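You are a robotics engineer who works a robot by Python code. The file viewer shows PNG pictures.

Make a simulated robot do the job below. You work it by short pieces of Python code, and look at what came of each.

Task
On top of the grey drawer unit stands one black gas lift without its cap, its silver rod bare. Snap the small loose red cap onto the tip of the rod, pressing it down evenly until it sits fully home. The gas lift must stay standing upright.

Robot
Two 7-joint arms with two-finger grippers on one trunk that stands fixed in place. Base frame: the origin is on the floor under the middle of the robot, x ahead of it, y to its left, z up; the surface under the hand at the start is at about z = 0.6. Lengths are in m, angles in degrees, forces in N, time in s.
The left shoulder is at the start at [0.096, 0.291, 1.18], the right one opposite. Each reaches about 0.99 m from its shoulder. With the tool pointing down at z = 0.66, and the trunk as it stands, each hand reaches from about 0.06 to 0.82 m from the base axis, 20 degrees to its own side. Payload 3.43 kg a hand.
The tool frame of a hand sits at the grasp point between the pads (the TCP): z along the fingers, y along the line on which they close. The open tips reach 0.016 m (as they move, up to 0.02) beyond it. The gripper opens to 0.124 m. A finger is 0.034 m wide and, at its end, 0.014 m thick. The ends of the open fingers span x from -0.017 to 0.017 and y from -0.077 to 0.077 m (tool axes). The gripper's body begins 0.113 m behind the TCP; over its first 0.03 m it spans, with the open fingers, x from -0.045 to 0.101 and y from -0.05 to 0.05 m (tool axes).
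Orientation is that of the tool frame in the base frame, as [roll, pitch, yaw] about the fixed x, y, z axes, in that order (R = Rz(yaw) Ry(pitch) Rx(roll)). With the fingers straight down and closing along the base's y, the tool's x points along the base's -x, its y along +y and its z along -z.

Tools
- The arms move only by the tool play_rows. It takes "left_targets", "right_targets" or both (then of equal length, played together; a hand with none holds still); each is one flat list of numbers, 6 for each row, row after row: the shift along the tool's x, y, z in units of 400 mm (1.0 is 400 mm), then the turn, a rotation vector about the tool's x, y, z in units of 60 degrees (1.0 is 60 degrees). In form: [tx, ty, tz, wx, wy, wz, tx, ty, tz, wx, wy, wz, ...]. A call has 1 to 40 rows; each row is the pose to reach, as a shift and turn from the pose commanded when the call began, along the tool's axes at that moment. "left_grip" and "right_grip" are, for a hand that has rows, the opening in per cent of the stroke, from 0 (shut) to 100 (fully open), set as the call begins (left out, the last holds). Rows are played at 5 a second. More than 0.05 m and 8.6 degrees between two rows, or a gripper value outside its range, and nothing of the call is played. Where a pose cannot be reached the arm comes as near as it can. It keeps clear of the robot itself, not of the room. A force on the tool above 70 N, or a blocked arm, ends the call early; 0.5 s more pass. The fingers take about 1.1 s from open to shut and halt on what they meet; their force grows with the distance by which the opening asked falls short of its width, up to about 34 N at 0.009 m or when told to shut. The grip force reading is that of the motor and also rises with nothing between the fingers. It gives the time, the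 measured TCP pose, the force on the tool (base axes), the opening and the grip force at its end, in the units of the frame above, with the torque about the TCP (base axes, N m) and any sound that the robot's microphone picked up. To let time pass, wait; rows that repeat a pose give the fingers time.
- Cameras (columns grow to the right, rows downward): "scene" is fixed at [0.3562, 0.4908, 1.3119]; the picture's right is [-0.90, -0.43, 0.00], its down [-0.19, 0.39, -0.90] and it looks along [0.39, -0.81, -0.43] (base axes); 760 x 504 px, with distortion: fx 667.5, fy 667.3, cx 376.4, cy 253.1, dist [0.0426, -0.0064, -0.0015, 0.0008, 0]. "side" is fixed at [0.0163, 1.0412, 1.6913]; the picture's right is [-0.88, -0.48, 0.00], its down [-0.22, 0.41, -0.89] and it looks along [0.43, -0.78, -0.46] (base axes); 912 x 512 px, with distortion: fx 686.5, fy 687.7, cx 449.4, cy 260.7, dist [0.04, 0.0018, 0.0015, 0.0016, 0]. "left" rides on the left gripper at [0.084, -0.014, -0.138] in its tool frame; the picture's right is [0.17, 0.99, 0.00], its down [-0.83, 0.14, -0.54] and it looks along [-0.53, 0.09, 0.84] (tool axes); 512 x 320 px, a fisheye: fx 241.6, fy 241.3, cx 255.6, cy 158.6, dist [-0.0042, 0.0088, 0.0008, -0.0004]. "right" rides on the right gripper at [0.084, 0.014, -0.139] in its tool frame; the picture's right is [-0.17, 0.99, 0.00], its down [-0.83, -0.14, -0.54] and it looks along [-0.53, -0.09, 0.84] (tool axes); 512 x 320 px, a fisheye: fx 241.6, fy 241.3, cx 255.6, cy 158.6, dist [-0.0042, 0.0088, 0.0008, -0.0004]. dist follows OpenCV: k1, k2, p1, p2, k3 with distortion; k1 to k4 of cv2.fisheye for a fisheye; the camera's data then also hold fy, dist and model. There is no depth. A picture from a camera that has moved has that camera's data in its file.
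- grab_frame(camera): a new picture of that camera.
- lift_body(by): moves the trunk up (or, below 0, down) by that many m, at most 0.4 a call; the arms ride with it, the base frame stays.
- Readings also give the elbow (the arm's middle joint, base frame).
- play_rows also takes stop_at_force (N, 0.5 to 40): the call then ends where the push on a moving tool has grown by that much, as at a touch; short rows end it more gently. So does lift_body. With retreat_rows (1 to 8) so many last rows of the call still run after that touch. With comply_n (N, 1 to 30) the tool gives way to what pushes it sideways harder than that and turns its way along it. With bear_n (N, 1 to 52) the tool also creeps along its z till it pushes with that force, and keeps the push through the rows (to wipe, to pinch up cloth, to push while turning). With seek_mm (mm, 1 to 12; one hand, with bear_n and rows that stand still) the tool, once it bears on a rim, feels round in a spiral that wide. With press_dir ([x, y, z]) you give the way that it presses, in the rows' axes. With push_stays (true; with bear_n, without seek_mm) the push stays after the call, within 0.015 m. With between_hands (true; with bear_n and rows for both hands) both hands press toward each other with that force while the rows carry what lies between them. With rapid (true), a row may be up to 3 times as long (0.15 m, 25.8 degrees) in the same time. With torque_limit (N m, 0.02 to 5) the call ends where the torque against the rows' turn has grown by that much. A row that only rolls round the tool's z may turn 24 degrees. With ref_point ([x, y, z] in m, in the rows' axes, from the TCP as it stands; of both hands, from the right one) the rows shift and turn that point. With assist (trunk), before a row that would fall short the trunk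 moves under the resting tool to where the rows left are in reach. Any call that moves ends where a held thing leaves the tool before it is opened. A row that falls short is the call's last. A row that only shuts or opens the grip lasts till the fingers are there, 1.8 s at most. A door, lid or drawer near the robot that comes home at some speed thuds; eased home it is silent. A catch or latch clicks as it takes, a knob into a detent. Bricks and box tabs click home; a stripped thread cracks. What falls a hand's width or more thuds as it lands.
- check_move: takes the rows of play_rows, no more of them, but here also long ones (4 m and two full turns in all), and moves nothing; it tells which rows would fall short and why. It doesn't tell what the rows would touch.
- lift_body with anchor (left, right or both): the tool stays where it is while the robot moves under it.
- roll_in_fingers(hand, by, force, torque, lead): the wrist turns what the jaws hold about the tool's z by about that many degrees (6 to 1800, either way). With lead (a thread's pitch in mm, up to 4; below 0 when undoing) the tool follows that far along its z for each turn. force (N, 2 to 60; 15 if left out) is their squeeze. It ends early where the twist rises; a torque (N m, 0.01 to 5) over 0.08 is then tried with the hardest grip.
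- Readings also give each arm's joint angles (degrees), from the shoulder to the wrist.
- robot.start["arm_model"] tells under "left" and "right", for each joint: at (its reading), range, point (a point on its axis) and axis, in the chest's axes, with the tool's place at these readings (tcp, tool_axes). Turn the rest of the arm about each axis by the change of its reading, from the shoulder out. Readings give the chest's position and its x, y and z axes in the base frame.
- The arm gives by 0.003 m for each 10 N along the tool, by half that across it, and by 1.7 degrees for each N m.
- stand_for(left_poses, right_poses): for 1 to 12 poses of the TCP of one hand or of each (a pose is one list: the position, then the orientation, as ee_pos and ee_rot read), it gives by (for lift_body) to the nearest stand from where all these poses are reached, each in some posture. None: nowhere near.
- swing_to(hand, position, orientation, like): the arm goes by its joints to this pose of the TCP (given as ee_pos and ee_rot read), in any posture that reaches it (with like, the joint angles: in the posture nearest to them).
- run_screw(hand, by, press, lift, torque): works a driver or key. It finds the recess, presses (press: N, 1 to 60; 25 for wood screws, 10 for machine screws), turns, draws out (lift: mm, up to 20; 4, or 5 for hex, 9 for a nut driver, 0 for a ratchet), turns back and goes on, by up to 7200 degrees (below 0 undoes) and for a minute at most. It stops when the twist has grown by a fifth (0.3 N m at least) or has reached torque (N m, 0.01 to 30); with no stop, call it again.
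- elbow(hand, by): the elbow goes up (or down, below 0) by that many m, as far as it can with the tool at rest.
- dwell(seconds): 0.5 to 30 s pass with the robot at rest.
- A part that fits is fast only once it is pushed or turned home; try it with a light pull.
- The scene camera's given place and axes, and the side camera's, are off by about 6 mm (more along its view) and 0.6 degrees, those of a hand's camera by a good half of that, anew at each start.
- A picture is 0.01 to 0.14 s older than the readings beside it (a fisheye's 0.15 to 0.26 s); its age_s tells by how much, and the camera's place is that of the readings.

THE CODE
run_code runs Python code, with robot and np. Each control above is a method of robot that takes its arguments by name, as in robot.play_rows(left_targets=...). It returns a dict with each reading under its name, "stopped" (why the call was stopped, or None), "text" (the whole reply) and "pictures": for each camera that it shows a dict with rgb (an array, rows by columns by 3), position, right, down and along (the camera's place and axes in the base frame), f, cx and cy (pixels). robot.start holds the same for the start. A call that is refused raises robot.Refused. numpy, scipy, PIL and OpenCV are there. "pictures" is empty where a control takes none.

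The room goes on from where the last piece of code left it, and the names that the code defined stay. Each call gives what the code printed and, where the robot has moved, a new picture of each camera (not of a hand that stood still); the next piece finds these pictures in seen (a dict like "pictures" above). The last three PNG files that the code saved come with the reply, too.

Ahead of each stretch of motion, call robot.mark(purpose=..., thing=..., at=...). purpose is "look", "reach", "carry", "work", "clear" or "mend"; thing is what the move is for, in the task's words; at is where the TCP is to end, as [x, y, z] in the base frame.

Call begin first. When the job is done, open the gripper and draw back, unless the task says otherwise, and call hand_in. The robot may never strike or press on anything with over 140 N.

Request:
begin()

```text
The code runs in /workdir/runs/start0.
t: 0.0
left_ee_pos: [0.5829, 0.108, 1.1108]
left_ee_rot: [180.0, 0.0, -180.0]
left_ft_force: [-0.5, -0.5, 0.5]
left_moment: [-0.01, 0.03, -0.01]
left_width: 0.1243
left_grip_force: 0.1
left_joint angles: [164.3, 10.5, -109.3, 84.8, -83.7, 40.1, 159.7]
left_elbow: [0.3989, 0.3292, 1.4198]
right_ee_pos: [0.6967, -0.2916, 1.0276]
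right_ee_rot: [180.0, 0.0, 180.0]
right_ft_force: [0.1, -0.9, -0.5]
right_moment: [0.01, -0.01, -0.02]
right_width: 0.124
right_grip_force: 0.0
right_joint angles: [153.4, 19.7, -121.8, 64.7, -83.6, 33.6, 129.1]
right_elbow: [0.4272, -0.3956, 1.3481]
trunk travel left (down, up): [-0.332, 0.259]
chest position: [0.0797, 0.001, 1.1913]
chest axes: [[0.8273, 0.0, -0.5618], [0.0, 1.0, 0.0], [0.5618, 0.0, 0.8273]]
at 0 s; pictures: scene, right, left, side
```

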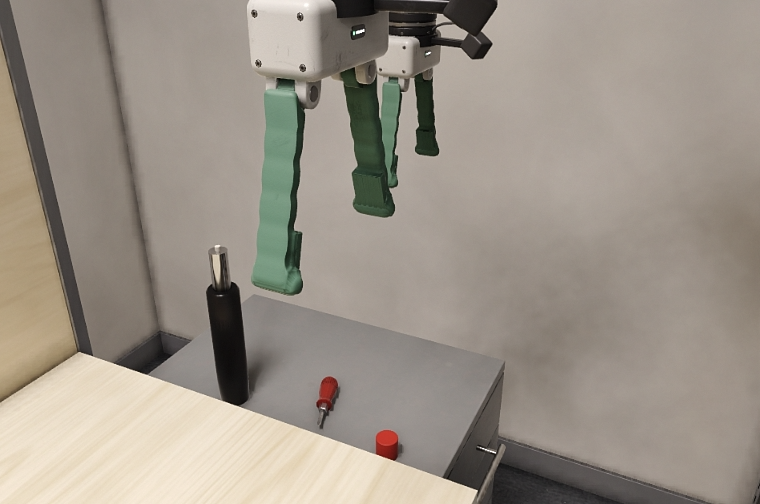

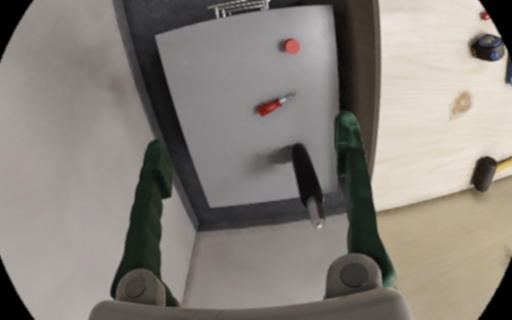

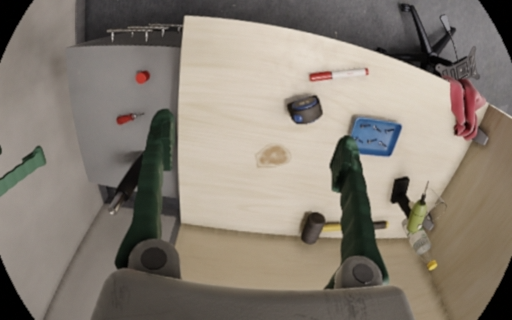

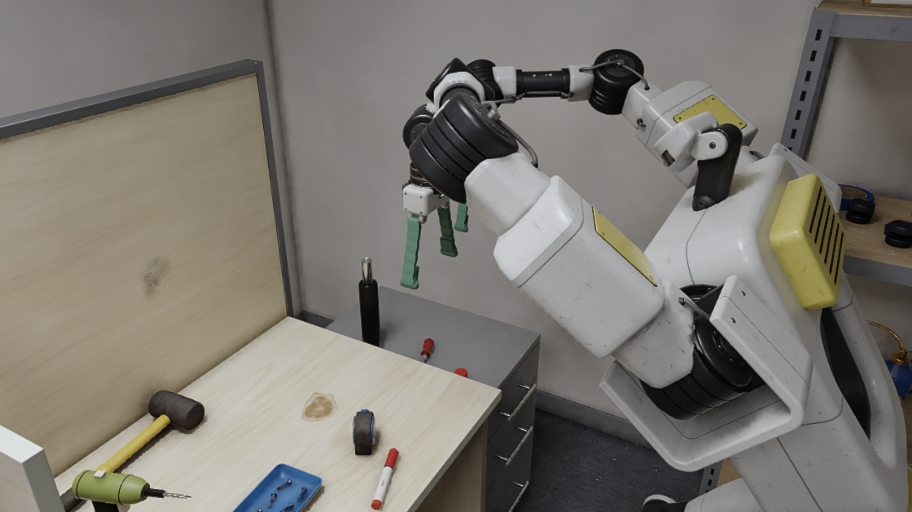

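```python
import cv2
from PIL import Image
S=robot.start
print([k for k in S])
P=S['pictures']
for k,p in P.items():
    print(k,{a:b for a,b in p.items() if a!='rgb'})
def crop(p,box,s,name):
    im=Image.fromarray(np.asarray(p['rgb']).astype(np.uint8)).crop(box)
    im=im.resize((im.width*s,im.height*s),Image.BICUBIC); im.save(name)
crop(P['scene'],(190,225,430,485),4,'a.png')
crop(P['right'],(230,15,360,245),5,'b.png')
crop(P['side'],(330,240,500,390),6,'c.png')
```

```text
['stopped', 'text', 't', 'left_ee_pos', 'left_ee_rot', 'left_ft_force', 'left_moment', 'left_width', 'left_grip_force', 'left_joint angles', 'left_elbow', 'right_ee_pos', 'right_ee_rot', 'right_ft_force', 'right_moment', 'right_width', 'right_grip_force', 'right_joint angles', 'right_elbow', 'trunk travel left (down, up)', 'chest position', 'chest axes', 'pictures', 'arm_model']
scene {'position': array([0.3562, 0.4908, 1.3119]), 'right': array([-0.9016, -0.4327,  0.    ]), 'down': array([-0.1854,  0.3864, -0.9035]), 'along': array([ 0.3909, -0.8146, -0.4286]), 'f': 667.5, 'cx': 376.4, 'cy': 253.1, 'fy': 667.3, 'dist': array([ 0.0426, -0.0064, -0.0015,  0.0008,  0.    ]), 'model': 'radial', 'age_s': 0.037}
right {'position': array([ 0.6115, -0.2764,  1.1673]), 'right': array([1.665e-01, 9.861e-01, 2.000e-04]), 'down': array([ 0.8311, -0.1405,  0.538 ]), 'along': array([ 0.5305, -0.0895, -0.8429]), 'f': 241.6, 'cx': 255.6, 'cy': 158.6, 'fy': 241.3, 'dist': array([-0.0042,  0.0088,  0.0008, -0.0004]), 'model': 'fisheye', 'age_s': 0.194}
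left {'position': array([0.4977, 0.0926, 1.2493]), 'right': array([-1.674e-01,  9.859e-01,  3.000e-04]), 'down': array([0.8305, 0.1409, 0.539 ]), 'along': array([ 0.5314,  0.0904, -0.8423]), 'f': 241.6, 'cx': 255.6, 'cy': 158.6, 'fy': 241.3, 'dist': array([-0.0042,  0.0088,  0.0008, -0.0004]), 'model': 'fisheye', 'age_s': 0.187}
side {'position': array([0.0163, 1.0412, 1.6913]), 'right': array([-0.8759, -0.4824,  0.    ]), 'down': array([-0.2241,  0.4068, -0.8856]), 'along': array([ 0.4272, -0.7757, -0.4645]), 'f': 686.5, 'cx': 449.4, 'cy': 260.7, 'fy': 687.7, 'dist': array([0.04  , 0.0018, 0.0015, 0.0016, 0.    ]), 'model': 'radial', 'age_s': 0.044}
at 0 s; pictures: a.png, b.png, c.png
```

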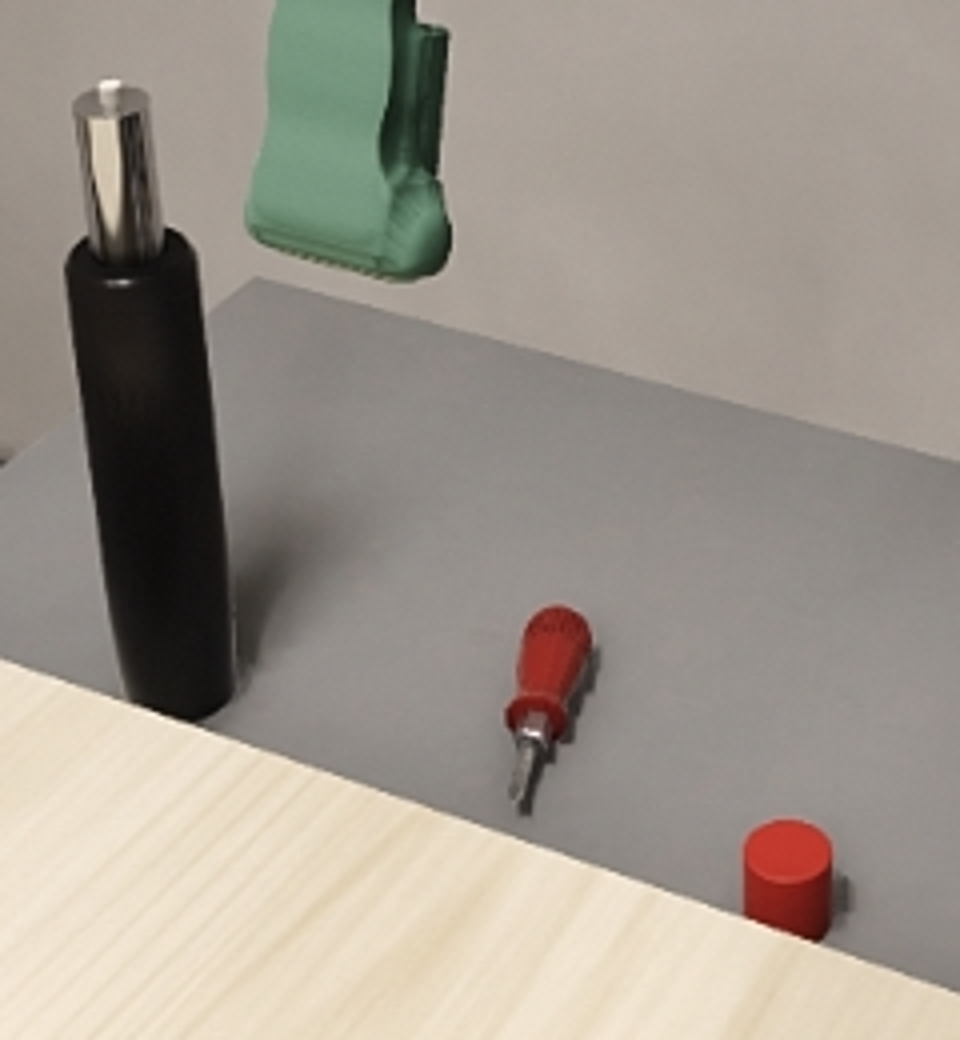

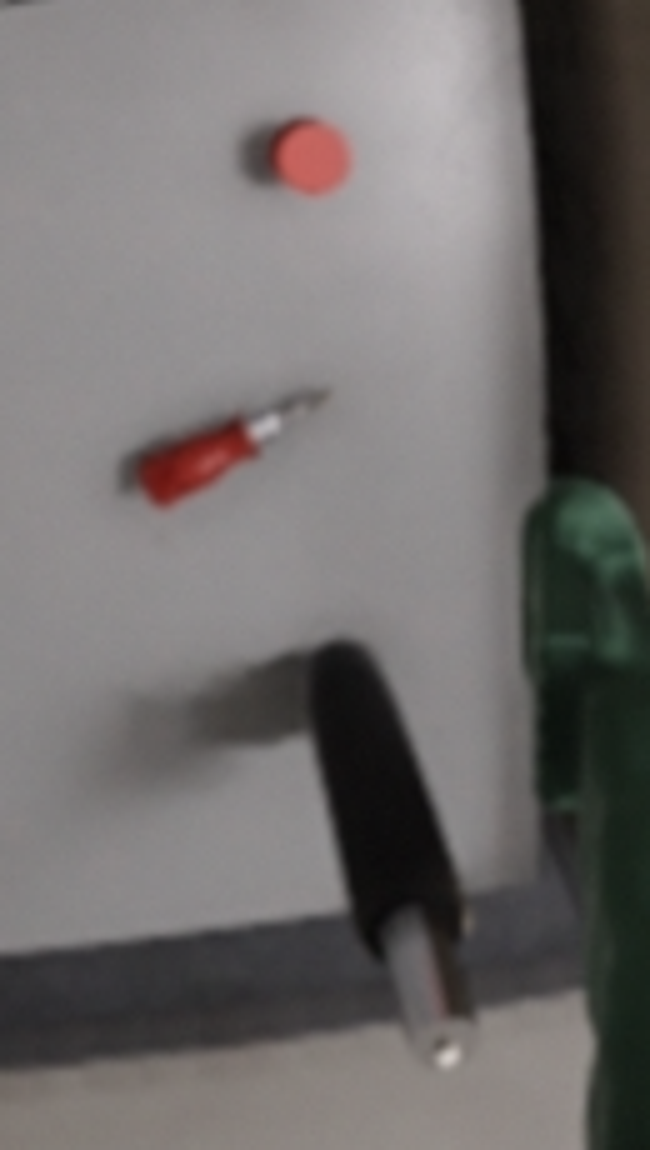

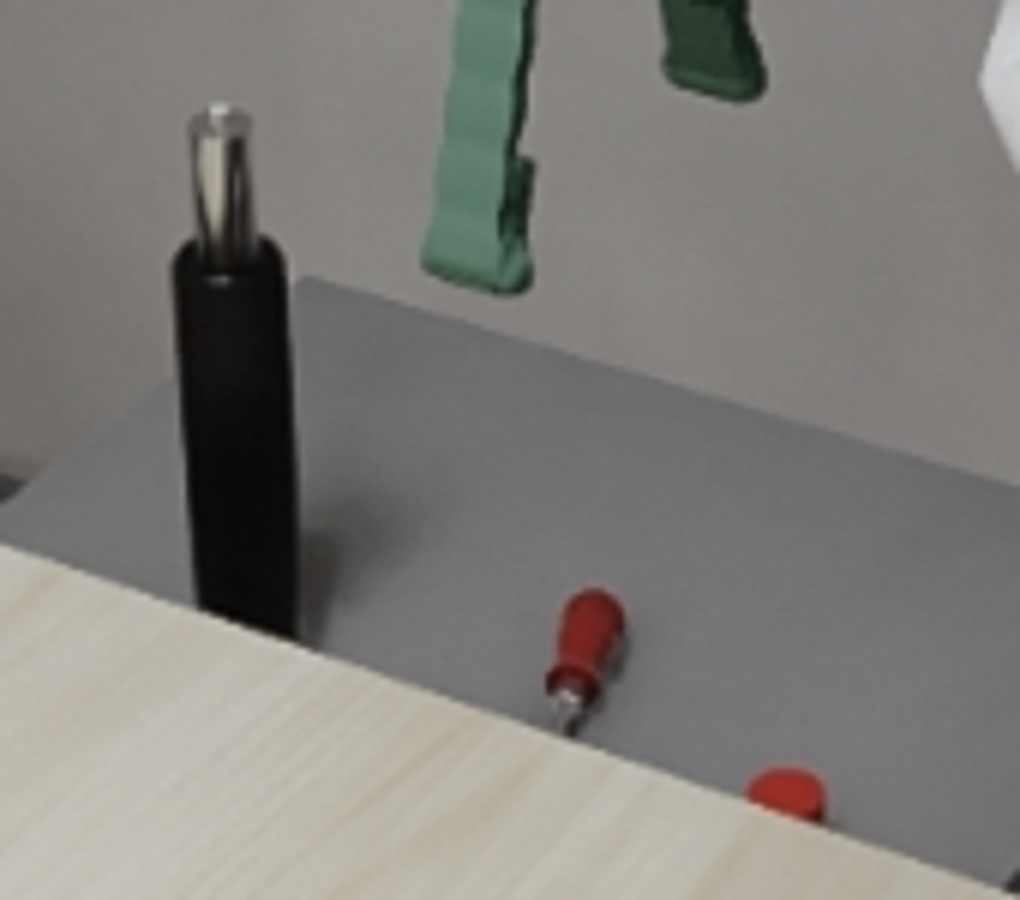

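```python
from scipy.spatial.transform import Rotation as Rot
from scipy.optimize import least_squares
def K(p): return np.array([[p['f'],0,p['cx']],[0,p['fy'],p['cy']],[0,0,1.]])
def Rc(p): return np.array([p['right'],p['down'],p['along']]).T
def ray(p,uv):
    a=np.array(uv,float).reshape(1,1,2)
    if p['model']=='fisheye': n=cv2.fisheye.undistortPoints(a,K(p),np.array(p['dist'],float))
    else: n=cv2.undistortPoints(a,K(p),np.array(p['dist'],float))
    d=Rc(p)@np.array([*n.ravel(),1.]); return np.array(p['position']),d/np.linalg.norm(d)
def proj(p,X):
    X=np.atleast_2d(X).astype(float); c=(X-p['position'])@Rc(p)
    if p['model']=='fisheye': u,_=cv2.fisheye.projectPoints(c.reshape(-1,1,3),np.zeros(3),np.zeros(3),K(p),np.array(p['dist'],float))
    else: u,_=cv2.projectPoints(c.reshape(-1,1,3),np.zeros(3),np.zeros(3),K(p),np.array(p['dist'],float))
    return u.reshape(-1,2)
def tri(obs):
    A=np.zeros((3,3));b=np.zeros(3)
    for p,uv in obs:
        o,d=ray(p,uv);M=np.eye(3)-np.outer(d,d);A+=M;b+=M@o
    X=np.linalg.solve(A,b)
    return X,[np.round(proj(p,X)[0]-uv,1) for p,uv in obs]
def onz(p,uv,z):
    o,d=ray(p,uv); return o+d*(z-o[2])/d[2]
crop(P['left'],(90,55,170,225),6,'a.png')
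print('cap',tri([(P['scene'],(190+788/4-.5,225+851/4-.5)),(P['right'],(230+313/5-.5,15+157/5-.5)),(P['side'],(330+787/6-.5,240+790/6-.5)),(P['left'],(141.5,76.5))]))
print('pin',tri([(P['scene'],(190+110/4-.5,225+84/4-.5)),(P['right'],(230+447/5-.5,15+1054/5-.5)),(P['side'],(330+220/6-.5,240+108/6-.5)),(P['left'],(111,212))]))
print('corner',tri([(P['scene'],(190+256/4-.5,225+276/4-.5)),(P['right'],(211,207)),(P['side'],(330+303/6-.5,240+274/6-.5))]))
print('corner',tri([(P['scene'],(504,362)),(P['right'],(155.5,35.5)),(P['side'],(540,334)),(P['left'],(68,47))]))
print('desk corner',tri([(P['scene'],(477,490)),(P['side'],(500,390)),(P['left'],(184,15))]))
```

```text
cap (array([ 0.67365599, -0.20406481,  0.6411792 ]), [array([-0.2,  6.5]), array([ 1.9, -0.9]), array([-1.4, -0.8]), array([-4. ,  0.3])])
pin (array([ 0.95161259, -0.21245396,  0.88720313]), [array([2. , 8.6]), array([3.3, 1.7]), array([-1.1,  0.3]), array([-4.8,  1.6])])
corner (array([ 1.11459648, -0.50249076,  0.6256468 ]), [array([1.7, 5.2]), array([0.5, 1.7]), array([ 0.4, -2.3])])
corner (array([ 0.58585815, -0.50697526,  0.60612798]), [array([-2.8,  7.4]), array([ 0.9, -1.3]), array([-3. , -1.3]), array([-4.7, -1.8])])
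desk corner (array([ 0.49686111, -0.05294561,  0.7565819 ]), [array([-1.6,  5.1]), array([-1.1, -1.9]), array([-1.3, -1.9])])
at 0 s; pictures: a.png
```

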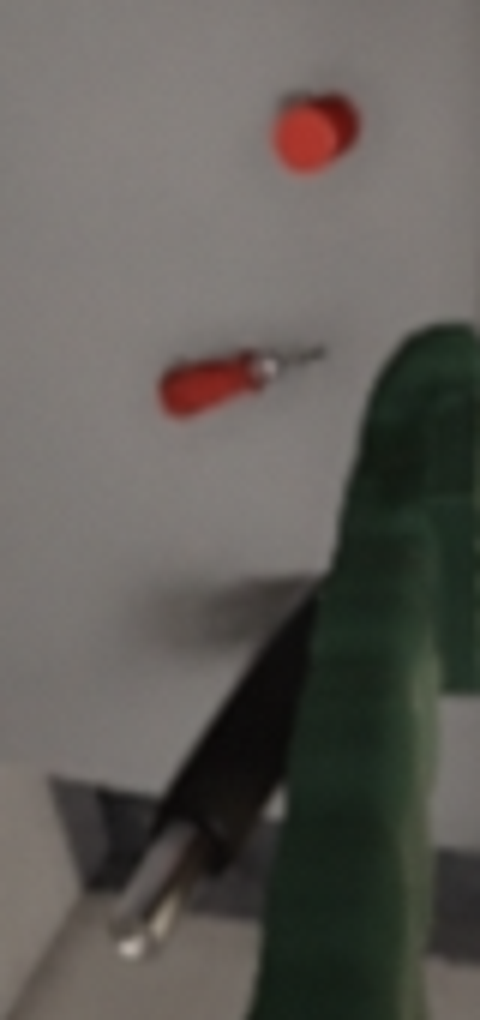

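```python
import pprint
pprint.pprint(S['arm_model'],width=200)
def rpy(R): return Rot.from_matrix(R).as_euler('xyz',degrees=True)
def Rm(r): return Rot.from_euler('xyz',r,degrees=True).as_matrix()
R0=Rm([180,0,180])
def tilt(a,yaw=0): return Rot.from_euler('z',yaw,degrees=True).as_matrix()@Rot.from_euler('y',-a,degrees=True).as_matrix()@R0
for a in [0,15,30,45,60]:
    R=tilt(a)
    print(a,R[:,2].round(2))
    try:
        r=robot.stand_for(right_poses=[[0.674,-0.204,0.625,*rpy(R)],[0.952,-0.212,0.88,*rpy(R)],[0.952,-0.212,0.95,*rpy(R)]])
        print(r['text'])
    except Exception as e: print(e)
```

```text
{'left': {'at': [164.29, 10.51, -109.32, 84.8, -83.65, 40.06, 159.7],
          'axis': [[0.0, -1.0, 0.0], [-0.9627, 0.0, 0.2707], [-0.2662, -0.1824, -0.9465], [0.8921, 0.3254, -0.3136], [-0.232, -0.2657, -0.9357], [-0.2867, 0.9379, -0.1952], [-0.5621, 0.0003, 0.827]],
          'point': [[0.02, 0.216, 0.0], [0.02, 0.291, 0.0], [0.0507, 0.312, 0.1093], [0.1342, 0.3313, 0.3667], [0.2482, 0.0904, 0.4411], [0.3228, 0.1083, 0.4175], [0.3537, 0.1083, 0.372]],
          'range': [[-66.0, 170.0], [-23.0, 147.0], [-147.0, 147.0], [2.0, 144.0], [-84.0, 84.0], [-115.0, 115.0], [-172.0, 172.0]],
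          'slides': [False, False, False, False, False, False, False],
          'tcp': [0.4606, 0.1082, 0.2149],
          'tool_axes': [[-0.827, 0.0, -0.5621], [0.0002, 1.0, -0.0002], [0.5621, -0.0003, -0.827]]},
 'right': {'at': [153.44, 19.73, -121.77, 64.74, -83.65, 33.55, 129.12],
           'axis': [[0.0, -1.0, 0.0], [0.8945, 0.0, -0.4471], [0.4208, -0.3376, 0.842], [-0.681, 0.4956, 0.5391], [0.1248, -0.6469, 0.7523], [0.6418, 0.6309, 0.436], [0.5616, 0.0005, -0.8274]],
           'point': [[0.02, -0.2161, 0.0], [0.02, -0.291, 0.0], [0.0686, -0.3299, 0.0972], [0.2012, -0.3952, 0.3247], [0.4036, -0.2566, 0.4529], [0.4643, -0.291, 0.4133], [0.4952, -0.291, 0.3678]],
           'range': [[-66.0, 170.0], [-23.0, 147.0], [-147.0, 147.0], [2.0, 144.0], [-84.0, 84.0], [-115.0, 115.0], [-172.0, 172.0]],
           'slides': [False, False, False, False, False, False, False],
           'tcp': [0.6019, -0.2909, 0.2106],
           'tool_axes': [[-0.8274, 0.0001, -0.5616], [-0.0002, 1.0, 0.0005], [0.5616, 0.0005, -0.8274]]}}
0 [ 0.  0. -1.]
by: None
15 [ 0.26  0.   -0.97]
by: None
30 [ 0.5   0.   -0.87]
by: None
45 [ 0.71  0.   -0.71]
by: -0.2
60 [ 0.87  0.   -0.5 ]
by: -0.2
at 0 s; pictures: scene, side
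```

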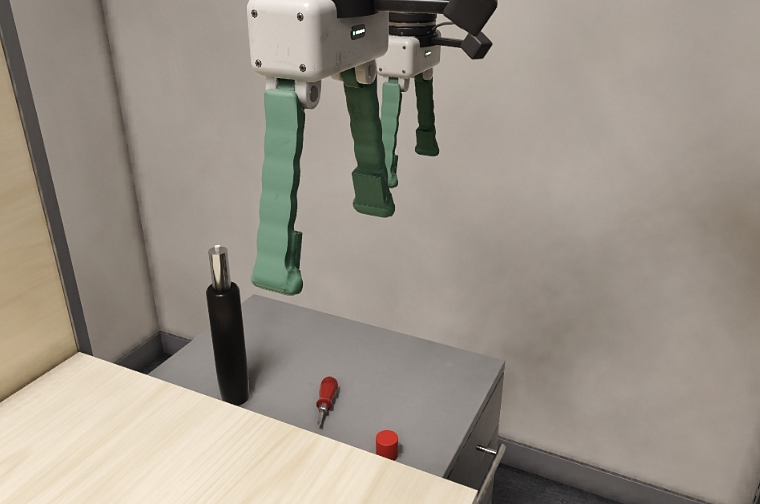

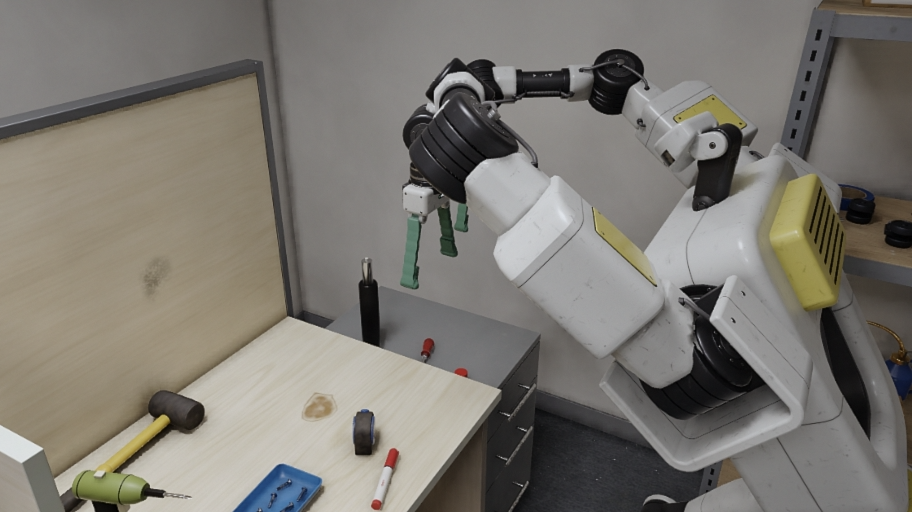

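```python
def sf(**k):
    try: return robot.stand_for(**k)['text']
    except Exception as e: return str(e)
for a in [0,15,25,30,35,40,45,60,75,90]:
    R=tilt(a)
    print(a,'cap',sf(right_poses=[[0.674,-0.204,0.625,*rpy(R)]]),'| rod',sf(right_poses=[[0.952,-0.212,0.87,*rpy(R)],[0.952,-0.212,0.93,*rpy(R)]]))
for a in [60,70,80,90]:
  for z in [0.8]:
    R=tilt(a,-30)
    print('left',a,z,sf(left_poses=[[0.952,-0.212,z,*rpy(R)]]))
def rows_to(p0,Rr0,poses):
    out=[]
    for p,R in poses:
        out+=list(Rr0.T@(np.array(p)-p0)/0.4)+list(Rot.from_matrix(Rr0.T@R).as_rotvec(degrees=True)/60)
    return [float(x) for x in out]
pr=np.array(S['right_ee_pos']);Rr=Rm(S['right_ee_rot'])
for a in [30,40,45,50,60,70]:
    R=tilt(a)
    print(a,robot.check_move(right_targets=rows_to(pr,Rr,[([0.674,-0.204,0.7],R),([0.674,-0.204,0.625],R),([0.72,-0.204,0.9],R),([0.952,-0.212,0.93],R),([0.952,-0.212,0.87],R)]))['text'])
```

```text
0 cap by: -0.2 | rod by: None
15 cap by: -0.1 | rod by: None
25 cap by: 0.0 | rod by: None
30 cap by: 0.0 | rod by: None
35 cap by: 0.0 | rod by: -0.2
40 cap by: 0.0 | rod by: -0.2
45 cap by: 0.0 | rod by: -0.2
60 cap by: 0.0 | rod by: -0.2
75 cap by: -0.1 | rod by: -0.2
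solution.py:74: UserWarning: Gimbal lock detected. Setting third angle to zero since it is not possible to uniquely determine all angles.
90 cap by: -0.1 | rod by: -0.2
left 60 0.8 by: None
left 70 0.8 by: None
left 80 0.8 by: None
left 90 0.8 by: -0.3
30 right hand would fall short: row 4, 5 (row 4: joint 3 at its end (1 is at the shoulder); short by 0.013 m and 0.0 degrees; another posture of the arm reaches the last pose; with assist the robot looks for a place from which the rows are in reach)
40 every row is in reach
45 every row is in reach
50 every row is in reach
60 every row is in reach
70 every row is in reach
at 0 s; pictures: scene, side
```

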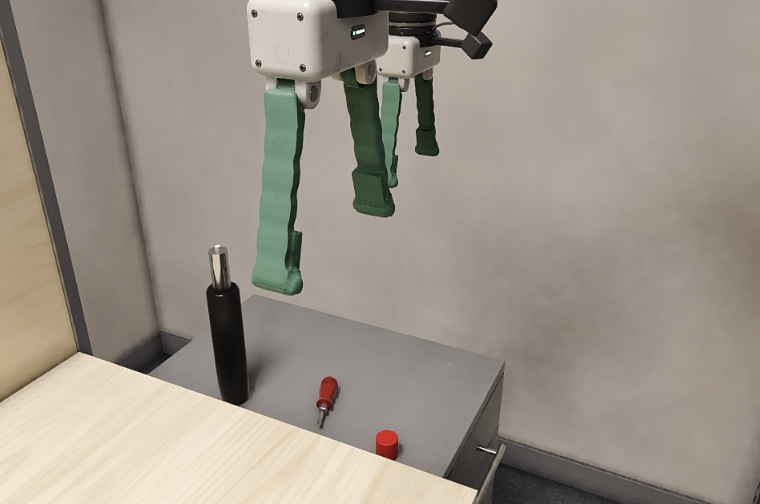

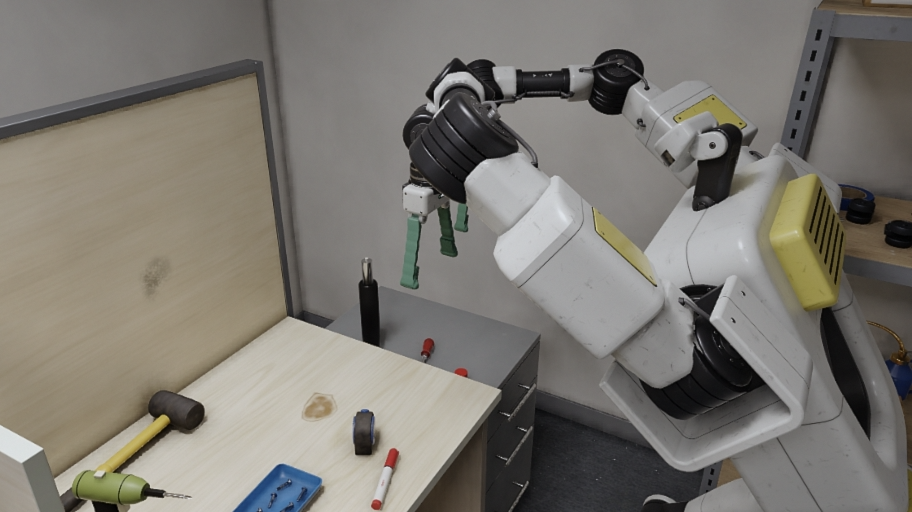

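```python
for a in [40,45,50]:
  for yaw in [0,8]:
    R=tilt(a,yaw)
    print(a,yaw,robot.check_move(right_targets=rows_to(pr,Rr,[([0.64,-0.204,0.7],R),([0.674,-0.204,0.625],R),([0.72,-0.204,0.9],R),([0.952,-0.212,0.93],R),([0.952,-0.212,0.86],R)]+[([0.952+0.01*i,-0.212,0.86],R) for i in range(1,6)]))['text'])
```

```text
40 0 right hand would fall short: row 8, 9, 10 (row 8: joint 3 at its end (1 is at the shoulder); short by 0.011 m and 0.0 degrees; the last pose is in reach with the trunk moved by -0.1 m; with assist the robot looks for a place from which the rows are in reach)
40 8 right hand would fall short: row 8, 9, 10 (row 8: joint 3 at its end (1 is at the shoulder); short by 0.006 m and 0.0 degrees; the last pose is in reach with the trunk moved by -0.1 m; with assist the robot looks for a place from which the rows are in reach)
45 0 right hand would fall short: row 9, 10 (row 9: the arm is stretched; short by 0.006 m and 0.0 degrees; the last pose is in reach with the trunk moved by -0.05 m; with assist the robot looks for a place from which the rows are in reach)
45 8 right hand would fall short: row 10 (row 10: joint 3 at its end (1 is at the shoulder); short by 0.012 m and 0.0 degrees; the last pose is in reach with the trunk moved by -0.05 m; with assist the robot looks for a place from which the rows are in reach)
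50 0 right hand would fall short: row 10 (row 10: the arm is stretched; short by 0.009 m and 0.0 degrees; another posture of the arm reaches the last pose; with assist the robot looks for a place from which the rows are in reach)
50 8 every row is in reach
at 0 s; pictures: scene, side
```

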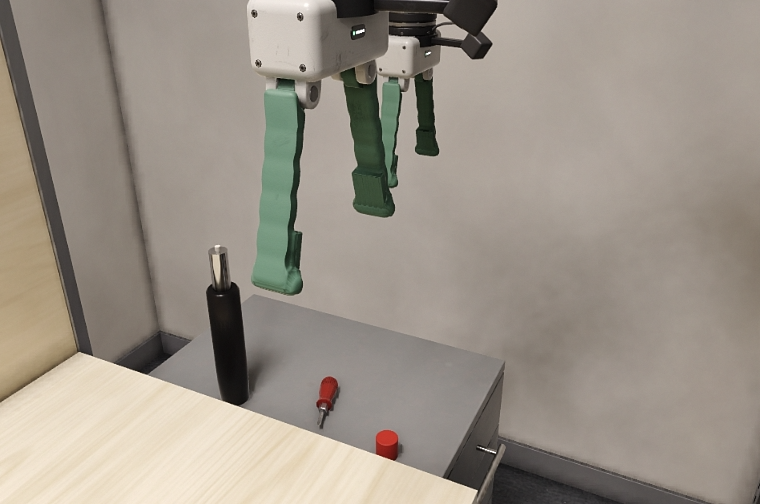

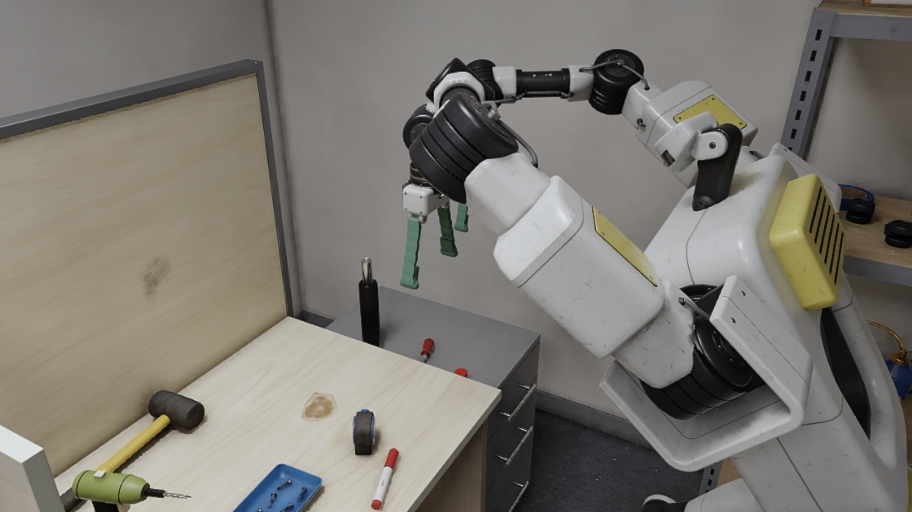

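```python
def grab(cam,n=1):
    ps=[robot.grab_frame(camera=cam)['pictures'][cam] for _ in range(n)]
    p=dict(ps[-1]); p['rgb']=np.mean([np.asarray(q['rgb'],float) for q in ps],0); return p
V0={c:grab(c,4) for c in ['scene','side','right','left']}
from scipy.spatial.transform import Slerp
RG=tilt(46,8)
cmd=dict(p=pr.copy(),R=Rr.copy())
def ease(n):
    t=np.arange(1,n+1)/n; return t*t*(3-2*t)
def line(p1,R1,n):
    sl=Slerp([0,1],Rot.from_matrix([cmd['R'],R1]))
    return [(cmd['p']+(np.array(p1)-cmd['p'])*s,sl(s).as_matrix()) for s in ease(n)]
def show(r):
    print('stopped',r['stopped']); print('\n'.join(l for l in r['text'].split('\n') if not l.startswith('left') and not l.startswith('chest ax')))
def play(poses,**k):
    r=robot.play_rows(right_targets=rows_to(cmd['p'],cmd['R'],poses),**k)
    cmd['p'],cmd['R']=np.array(poses[-1][0],float),poses[-1][1]
    show(r); return r
tgt=[0.640,-0.209,0.69]
ps=line(tgt,RG,13)
print(robot.check_move(right_targets=rows_to(cmd['p'],cmd['R'],ps))['text'])
robot.mark(purpose='reach',thing='small loose red cap',at=tgt)
r1=play(ps,right_grip=55)
V1={c:grab(c,4) for c in ['scene','side','right','left']}
crop(V1['right'],(130,60,400,320),4,'a.png')
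```

```text
every row is in reach
stopped None
t: 3.1
right_ee_pos: [0.6406, -0.2075, 0.6886]
right_ee_rot: [-179.9, 45.9, -171.8]
right_ft_force: [0.2, -0.6, 0.3]
right_moment: [-0.04, 0.03, 0.0]
right_width: 0.0684
right_grip_force: 0.0
right_joint angles: [110.6, 36.8, -124.2, 107.0, -9.2, -55.5, 119.5]
right_elbow: [0.4079, -0.5014, 1.0882]
right joints allow a turn about the tool's z of: [190.0, -310.0]
trunk travel left (down, up): [-0.332, 0.259]
chest position: [0.0798, 0.0011, 1.1912]
at 3 s; pictures: scene, right, side, a.png
```

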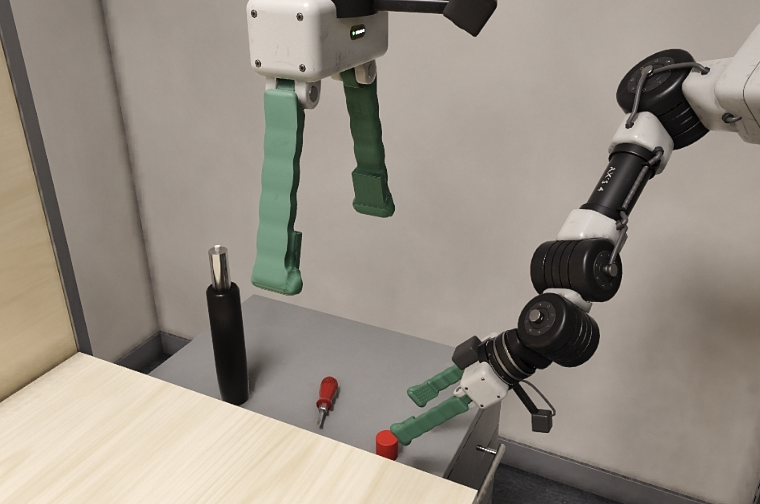

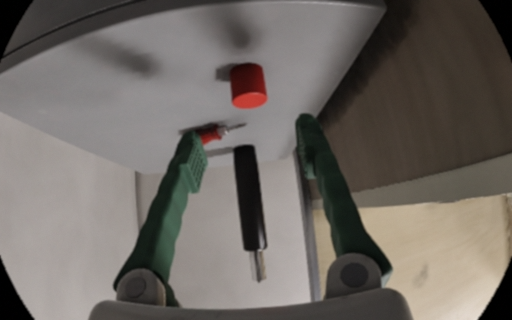

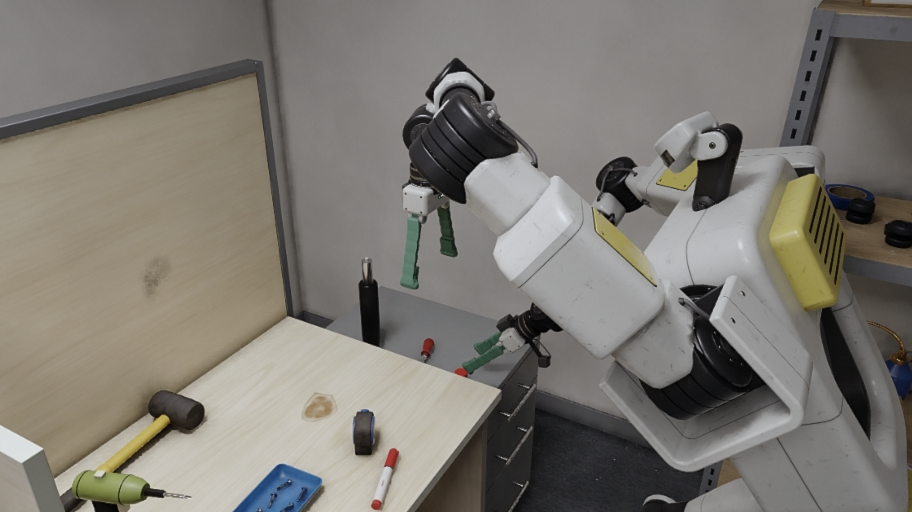

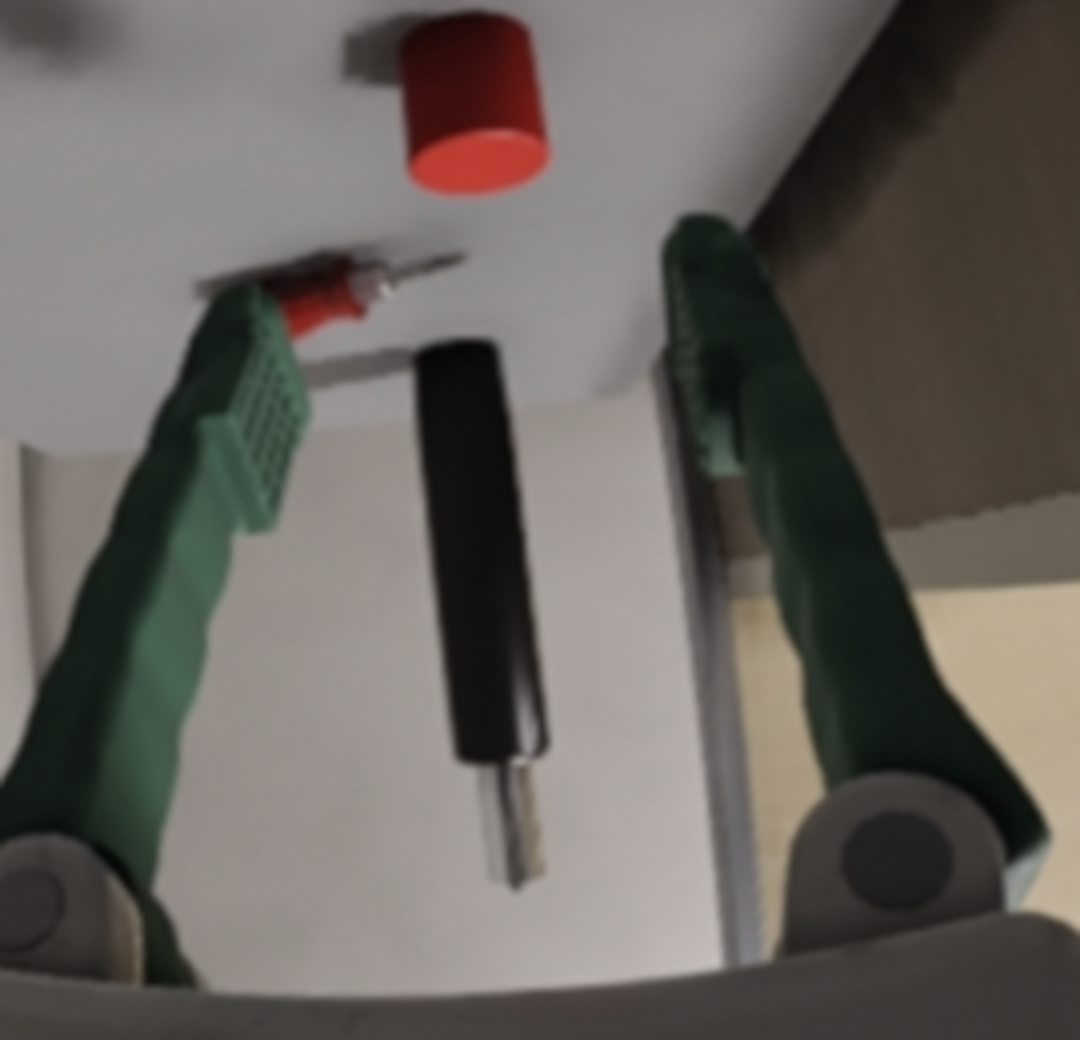

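```python
from PIL import ImageDraw
def zoom(p,box,s,pts=None,gain=1.0,gamma=1.0,lines=None):
    a=np.clip(255*(np.asarray(p['rgb'],float)/255)**gamma*gain,0,255).astype(np.uint8)
    im=Image.fromarray(a).crop(box); im=im.resize((im.width*s,im.height*s),Image.BICUBIC)
    d=ImageDraw.Draw(im)
    f=lambda u,v:((u-box[0]+.5)*s,(v-box[1]+.5)*s)
    for u in range((box[0]//10+1)*10,box[2],10):
        x,_=f(u,0); d.line([x,0,x,8],fill='yellow'); d.text((x+2,8),str(u),fill='yellow')
    for v in range((box[1]//10+1)*10,box[3],10):
        _,y=f(0,v); d.line([0,y,8,y],fill='yellow'); d.text((10,y-5),str(v),fill='yellow')
    if pts is not None:
        for u,v in pts:
            x,y=f(u,v); d.ellipse([x-1,y-1,x+1,y+1],fill='cyan')
    return im
def cat(ims,name):
    W=sum(i.width for i in ims);H=max(i.height for i in ims);o=Image.new('RGB',(W,H));x=0
    for i in ims:o.paste(i,(x,0));x+=i.width
    o.save(name)
def circ(c,r,n=48):
    t=np.linspace(0,2*np.pi,n,endpoint=False); return np.array(c)+r*np.c_[np.cos(t),np.sin(t),0*t]
X,e=tri([(V0['right'],(292.1,45.9)),(V1['right'],(130+479/4-.5,60+162/4-.5))]);print(X,e)
print(tri([(V0['right'],(318.9,225.3)),(V1['right'],(130+517/4-.5,60+889/4-.5))]))
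pts=np.vstack([circ(X,0.0165),circ(X-[0,0,0.032],0.0165)])
cat([zoom(V1['right'],(220,55,280,115),10,proj(V1['right'],pts)),zoom(V0['right'],(272,26,312,66),12,proj(V0['right'],pts[:48:3]))],'a.png')
cat([zoom(V1['right'],(165,105,335,205),7,gamma=0.6)],'b.png')
cat([zoom(V1['scene'],(365,325,525,470),7,gamma=0.8)],'c.png')
```

```text
[ 0.67632967 -0.20580958  0.63131968] [array([ 0.6, -0.1]), array([-1.5, -0. ])]
(array([ 0.96043152, -0.2156412 ,  0.87455191]), [array([ 0.2, -0. ]), array([-0.2,  0. ])])
at 3 s; pictures: a.png, b.png, c.png
```

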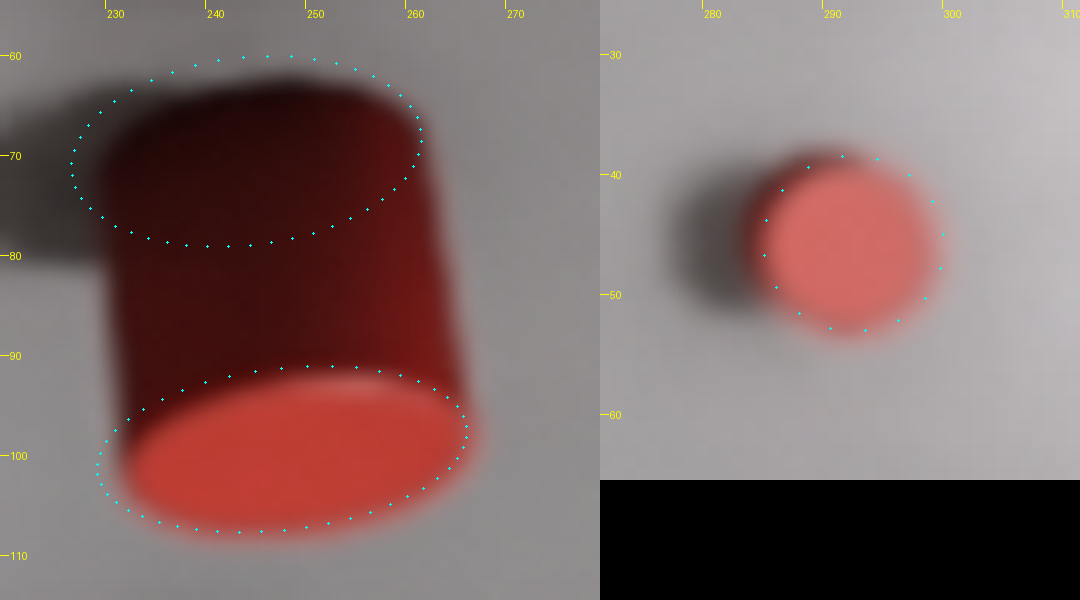

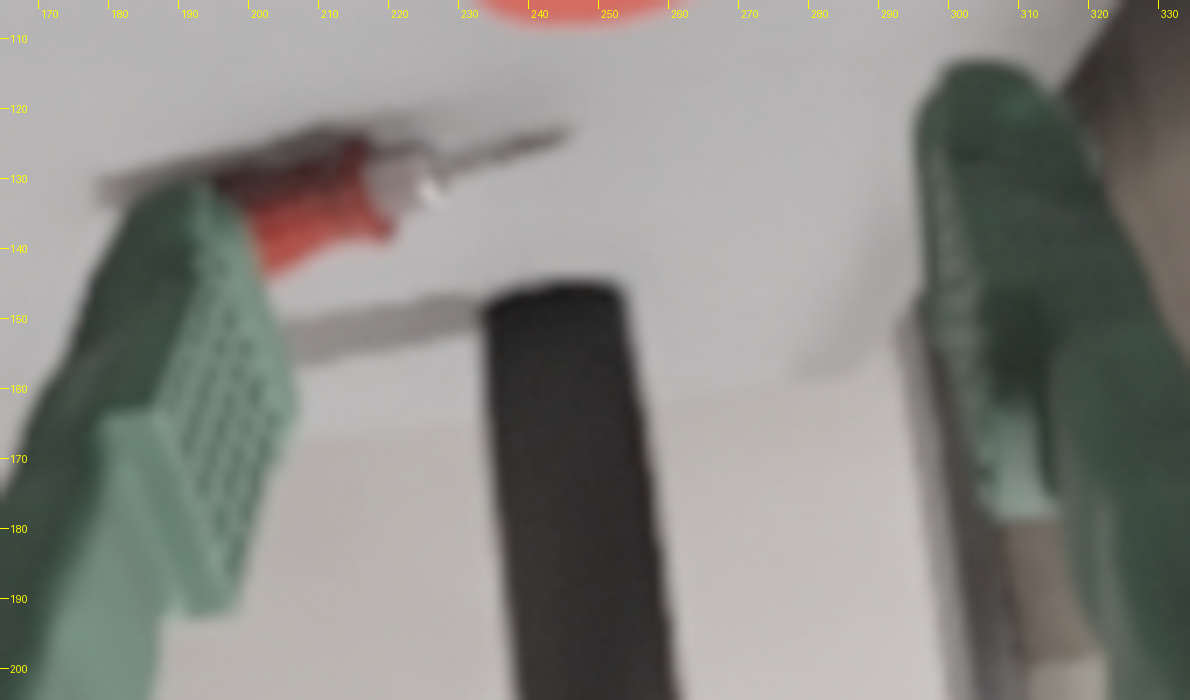

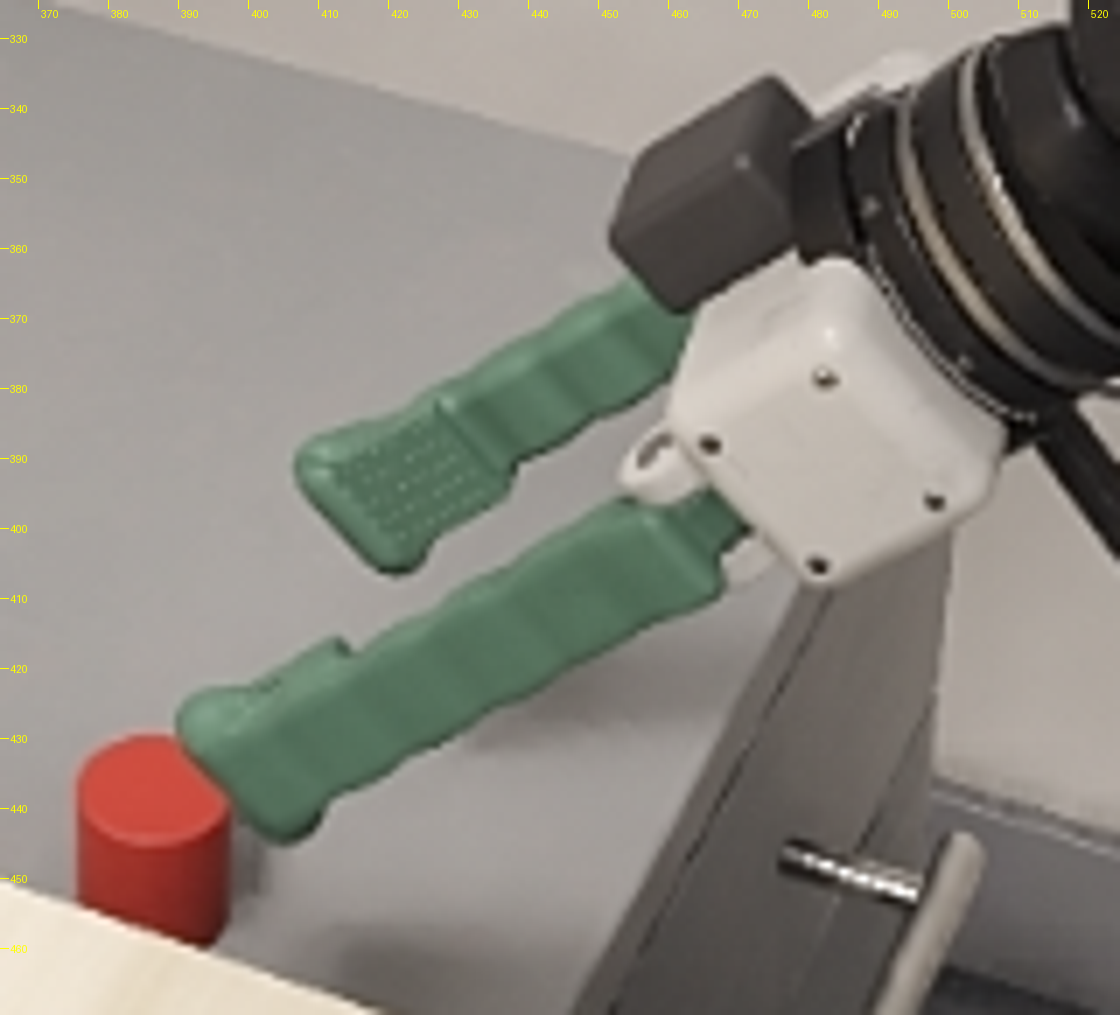

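```python
def pose(r): return np.array(r['right_ee_pos']),Rm(r['right_ee_rot'])
p1,R1=pose(r1)
def in_tool(p,pp,RR):
    q=dict(p); q['position']=RR.T@(p['position']-pp)
    for k in['right','down','along']: q[k]=RR.T@p[k]
    return q
CT=in_tool(V1['right'],p1,R1); print({k:v for k,v in CT.items() if k!='rgb'})
print({k:v for k,v in in_tool(V0['right'],pr,Rr).items() if k!='rgb'})
def sym(obs,x0):
    f=lambda x:np.concatenate([proj(CT,x*np.array(s))[0]-uv for s,uv in obs])
    o=least_squares(f,x0); return o.x.round(4),o.fun.round(1)
print('rear',sym([((1,-1,1),(186.5,163.5)),((-1,-1,1),(198,191.5)),((-1,1,1),(305,178))],[.012,.03,-.015]))
print('front',sym([((1,-1,1),(196,134)),((-1,-1,1),(206.5,162)),((1,1,1),(296,120))],[.012,.03,.015]))
print('pivot',sym([((1,-1,1),(134,287)),((1,1,1),(354,274.5))],[.012,.03,-.1]))
cat([zoom(V1['right'],(105,255,185,315),6,gamma=0.6),zoom(V1['right'],(315,245,405,305),6,gamma=0.6)],'a.png')
cat([zoom(V1['scene'],(240,50,410,305),4,gamma=0.7)],'b.png')
cat([zoom(V0['right'],(120,100,390,220),4,gamma=0.6)],'c.png')
```

```text
{'position': array([ 0.08320107,  0.01566131, -0.13948306]), 'right': array([-0.16826282,  0.98575075,  0.00249553]), 'down': array([-0.83110292, -0.14051593, -0.53813213]), 'along': array([-0.5301274 , -0.09261722,  0.84279498]), 'f': 241.6, 'cx': 255.6, 'cy': 158.6, 'fy': 241.3, 'dist': array([-0.0042,  0.0088,  0.0008, -0.0004]), 'model': 'fisheye', 'age_s': 0.188}
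{'position': array([ 0.0852,  0.0152, -0.1397]), 'right': array([-1.665e-01,  9.861e-01, -2.000e-04]), 'down': array([-0.8311, -0.1405, -0.538 ]), 'along': array([-0.5305, -0.0895,  0.8429]), 'f': 241.6, 'cx': 255.6, 'cy': 158.6, 'fy': 241.3, 'dist': array([-0.0042,  0.0088,  0.0008, -0.0004]), 'model': 'fisheye', 'age_s': 0.194}
rear (array([ 0.0115,  0.0363, -0.0208]), array([ 5. ,  0.1,  4.4,  0.7,  8.8, -0.4]))
front (array([0.0125, 0.0374, 0.0162]), array([ 5.1,  0.6,  3.4,  0.7,  7.3, -1.2]))
pivot (array([ 0.0257,  0.0314, -0.1103]), array([ 0. , -0.3,  0. ,  0.2]))
at 3 s; pictures: a.png, b.png, c.png
```

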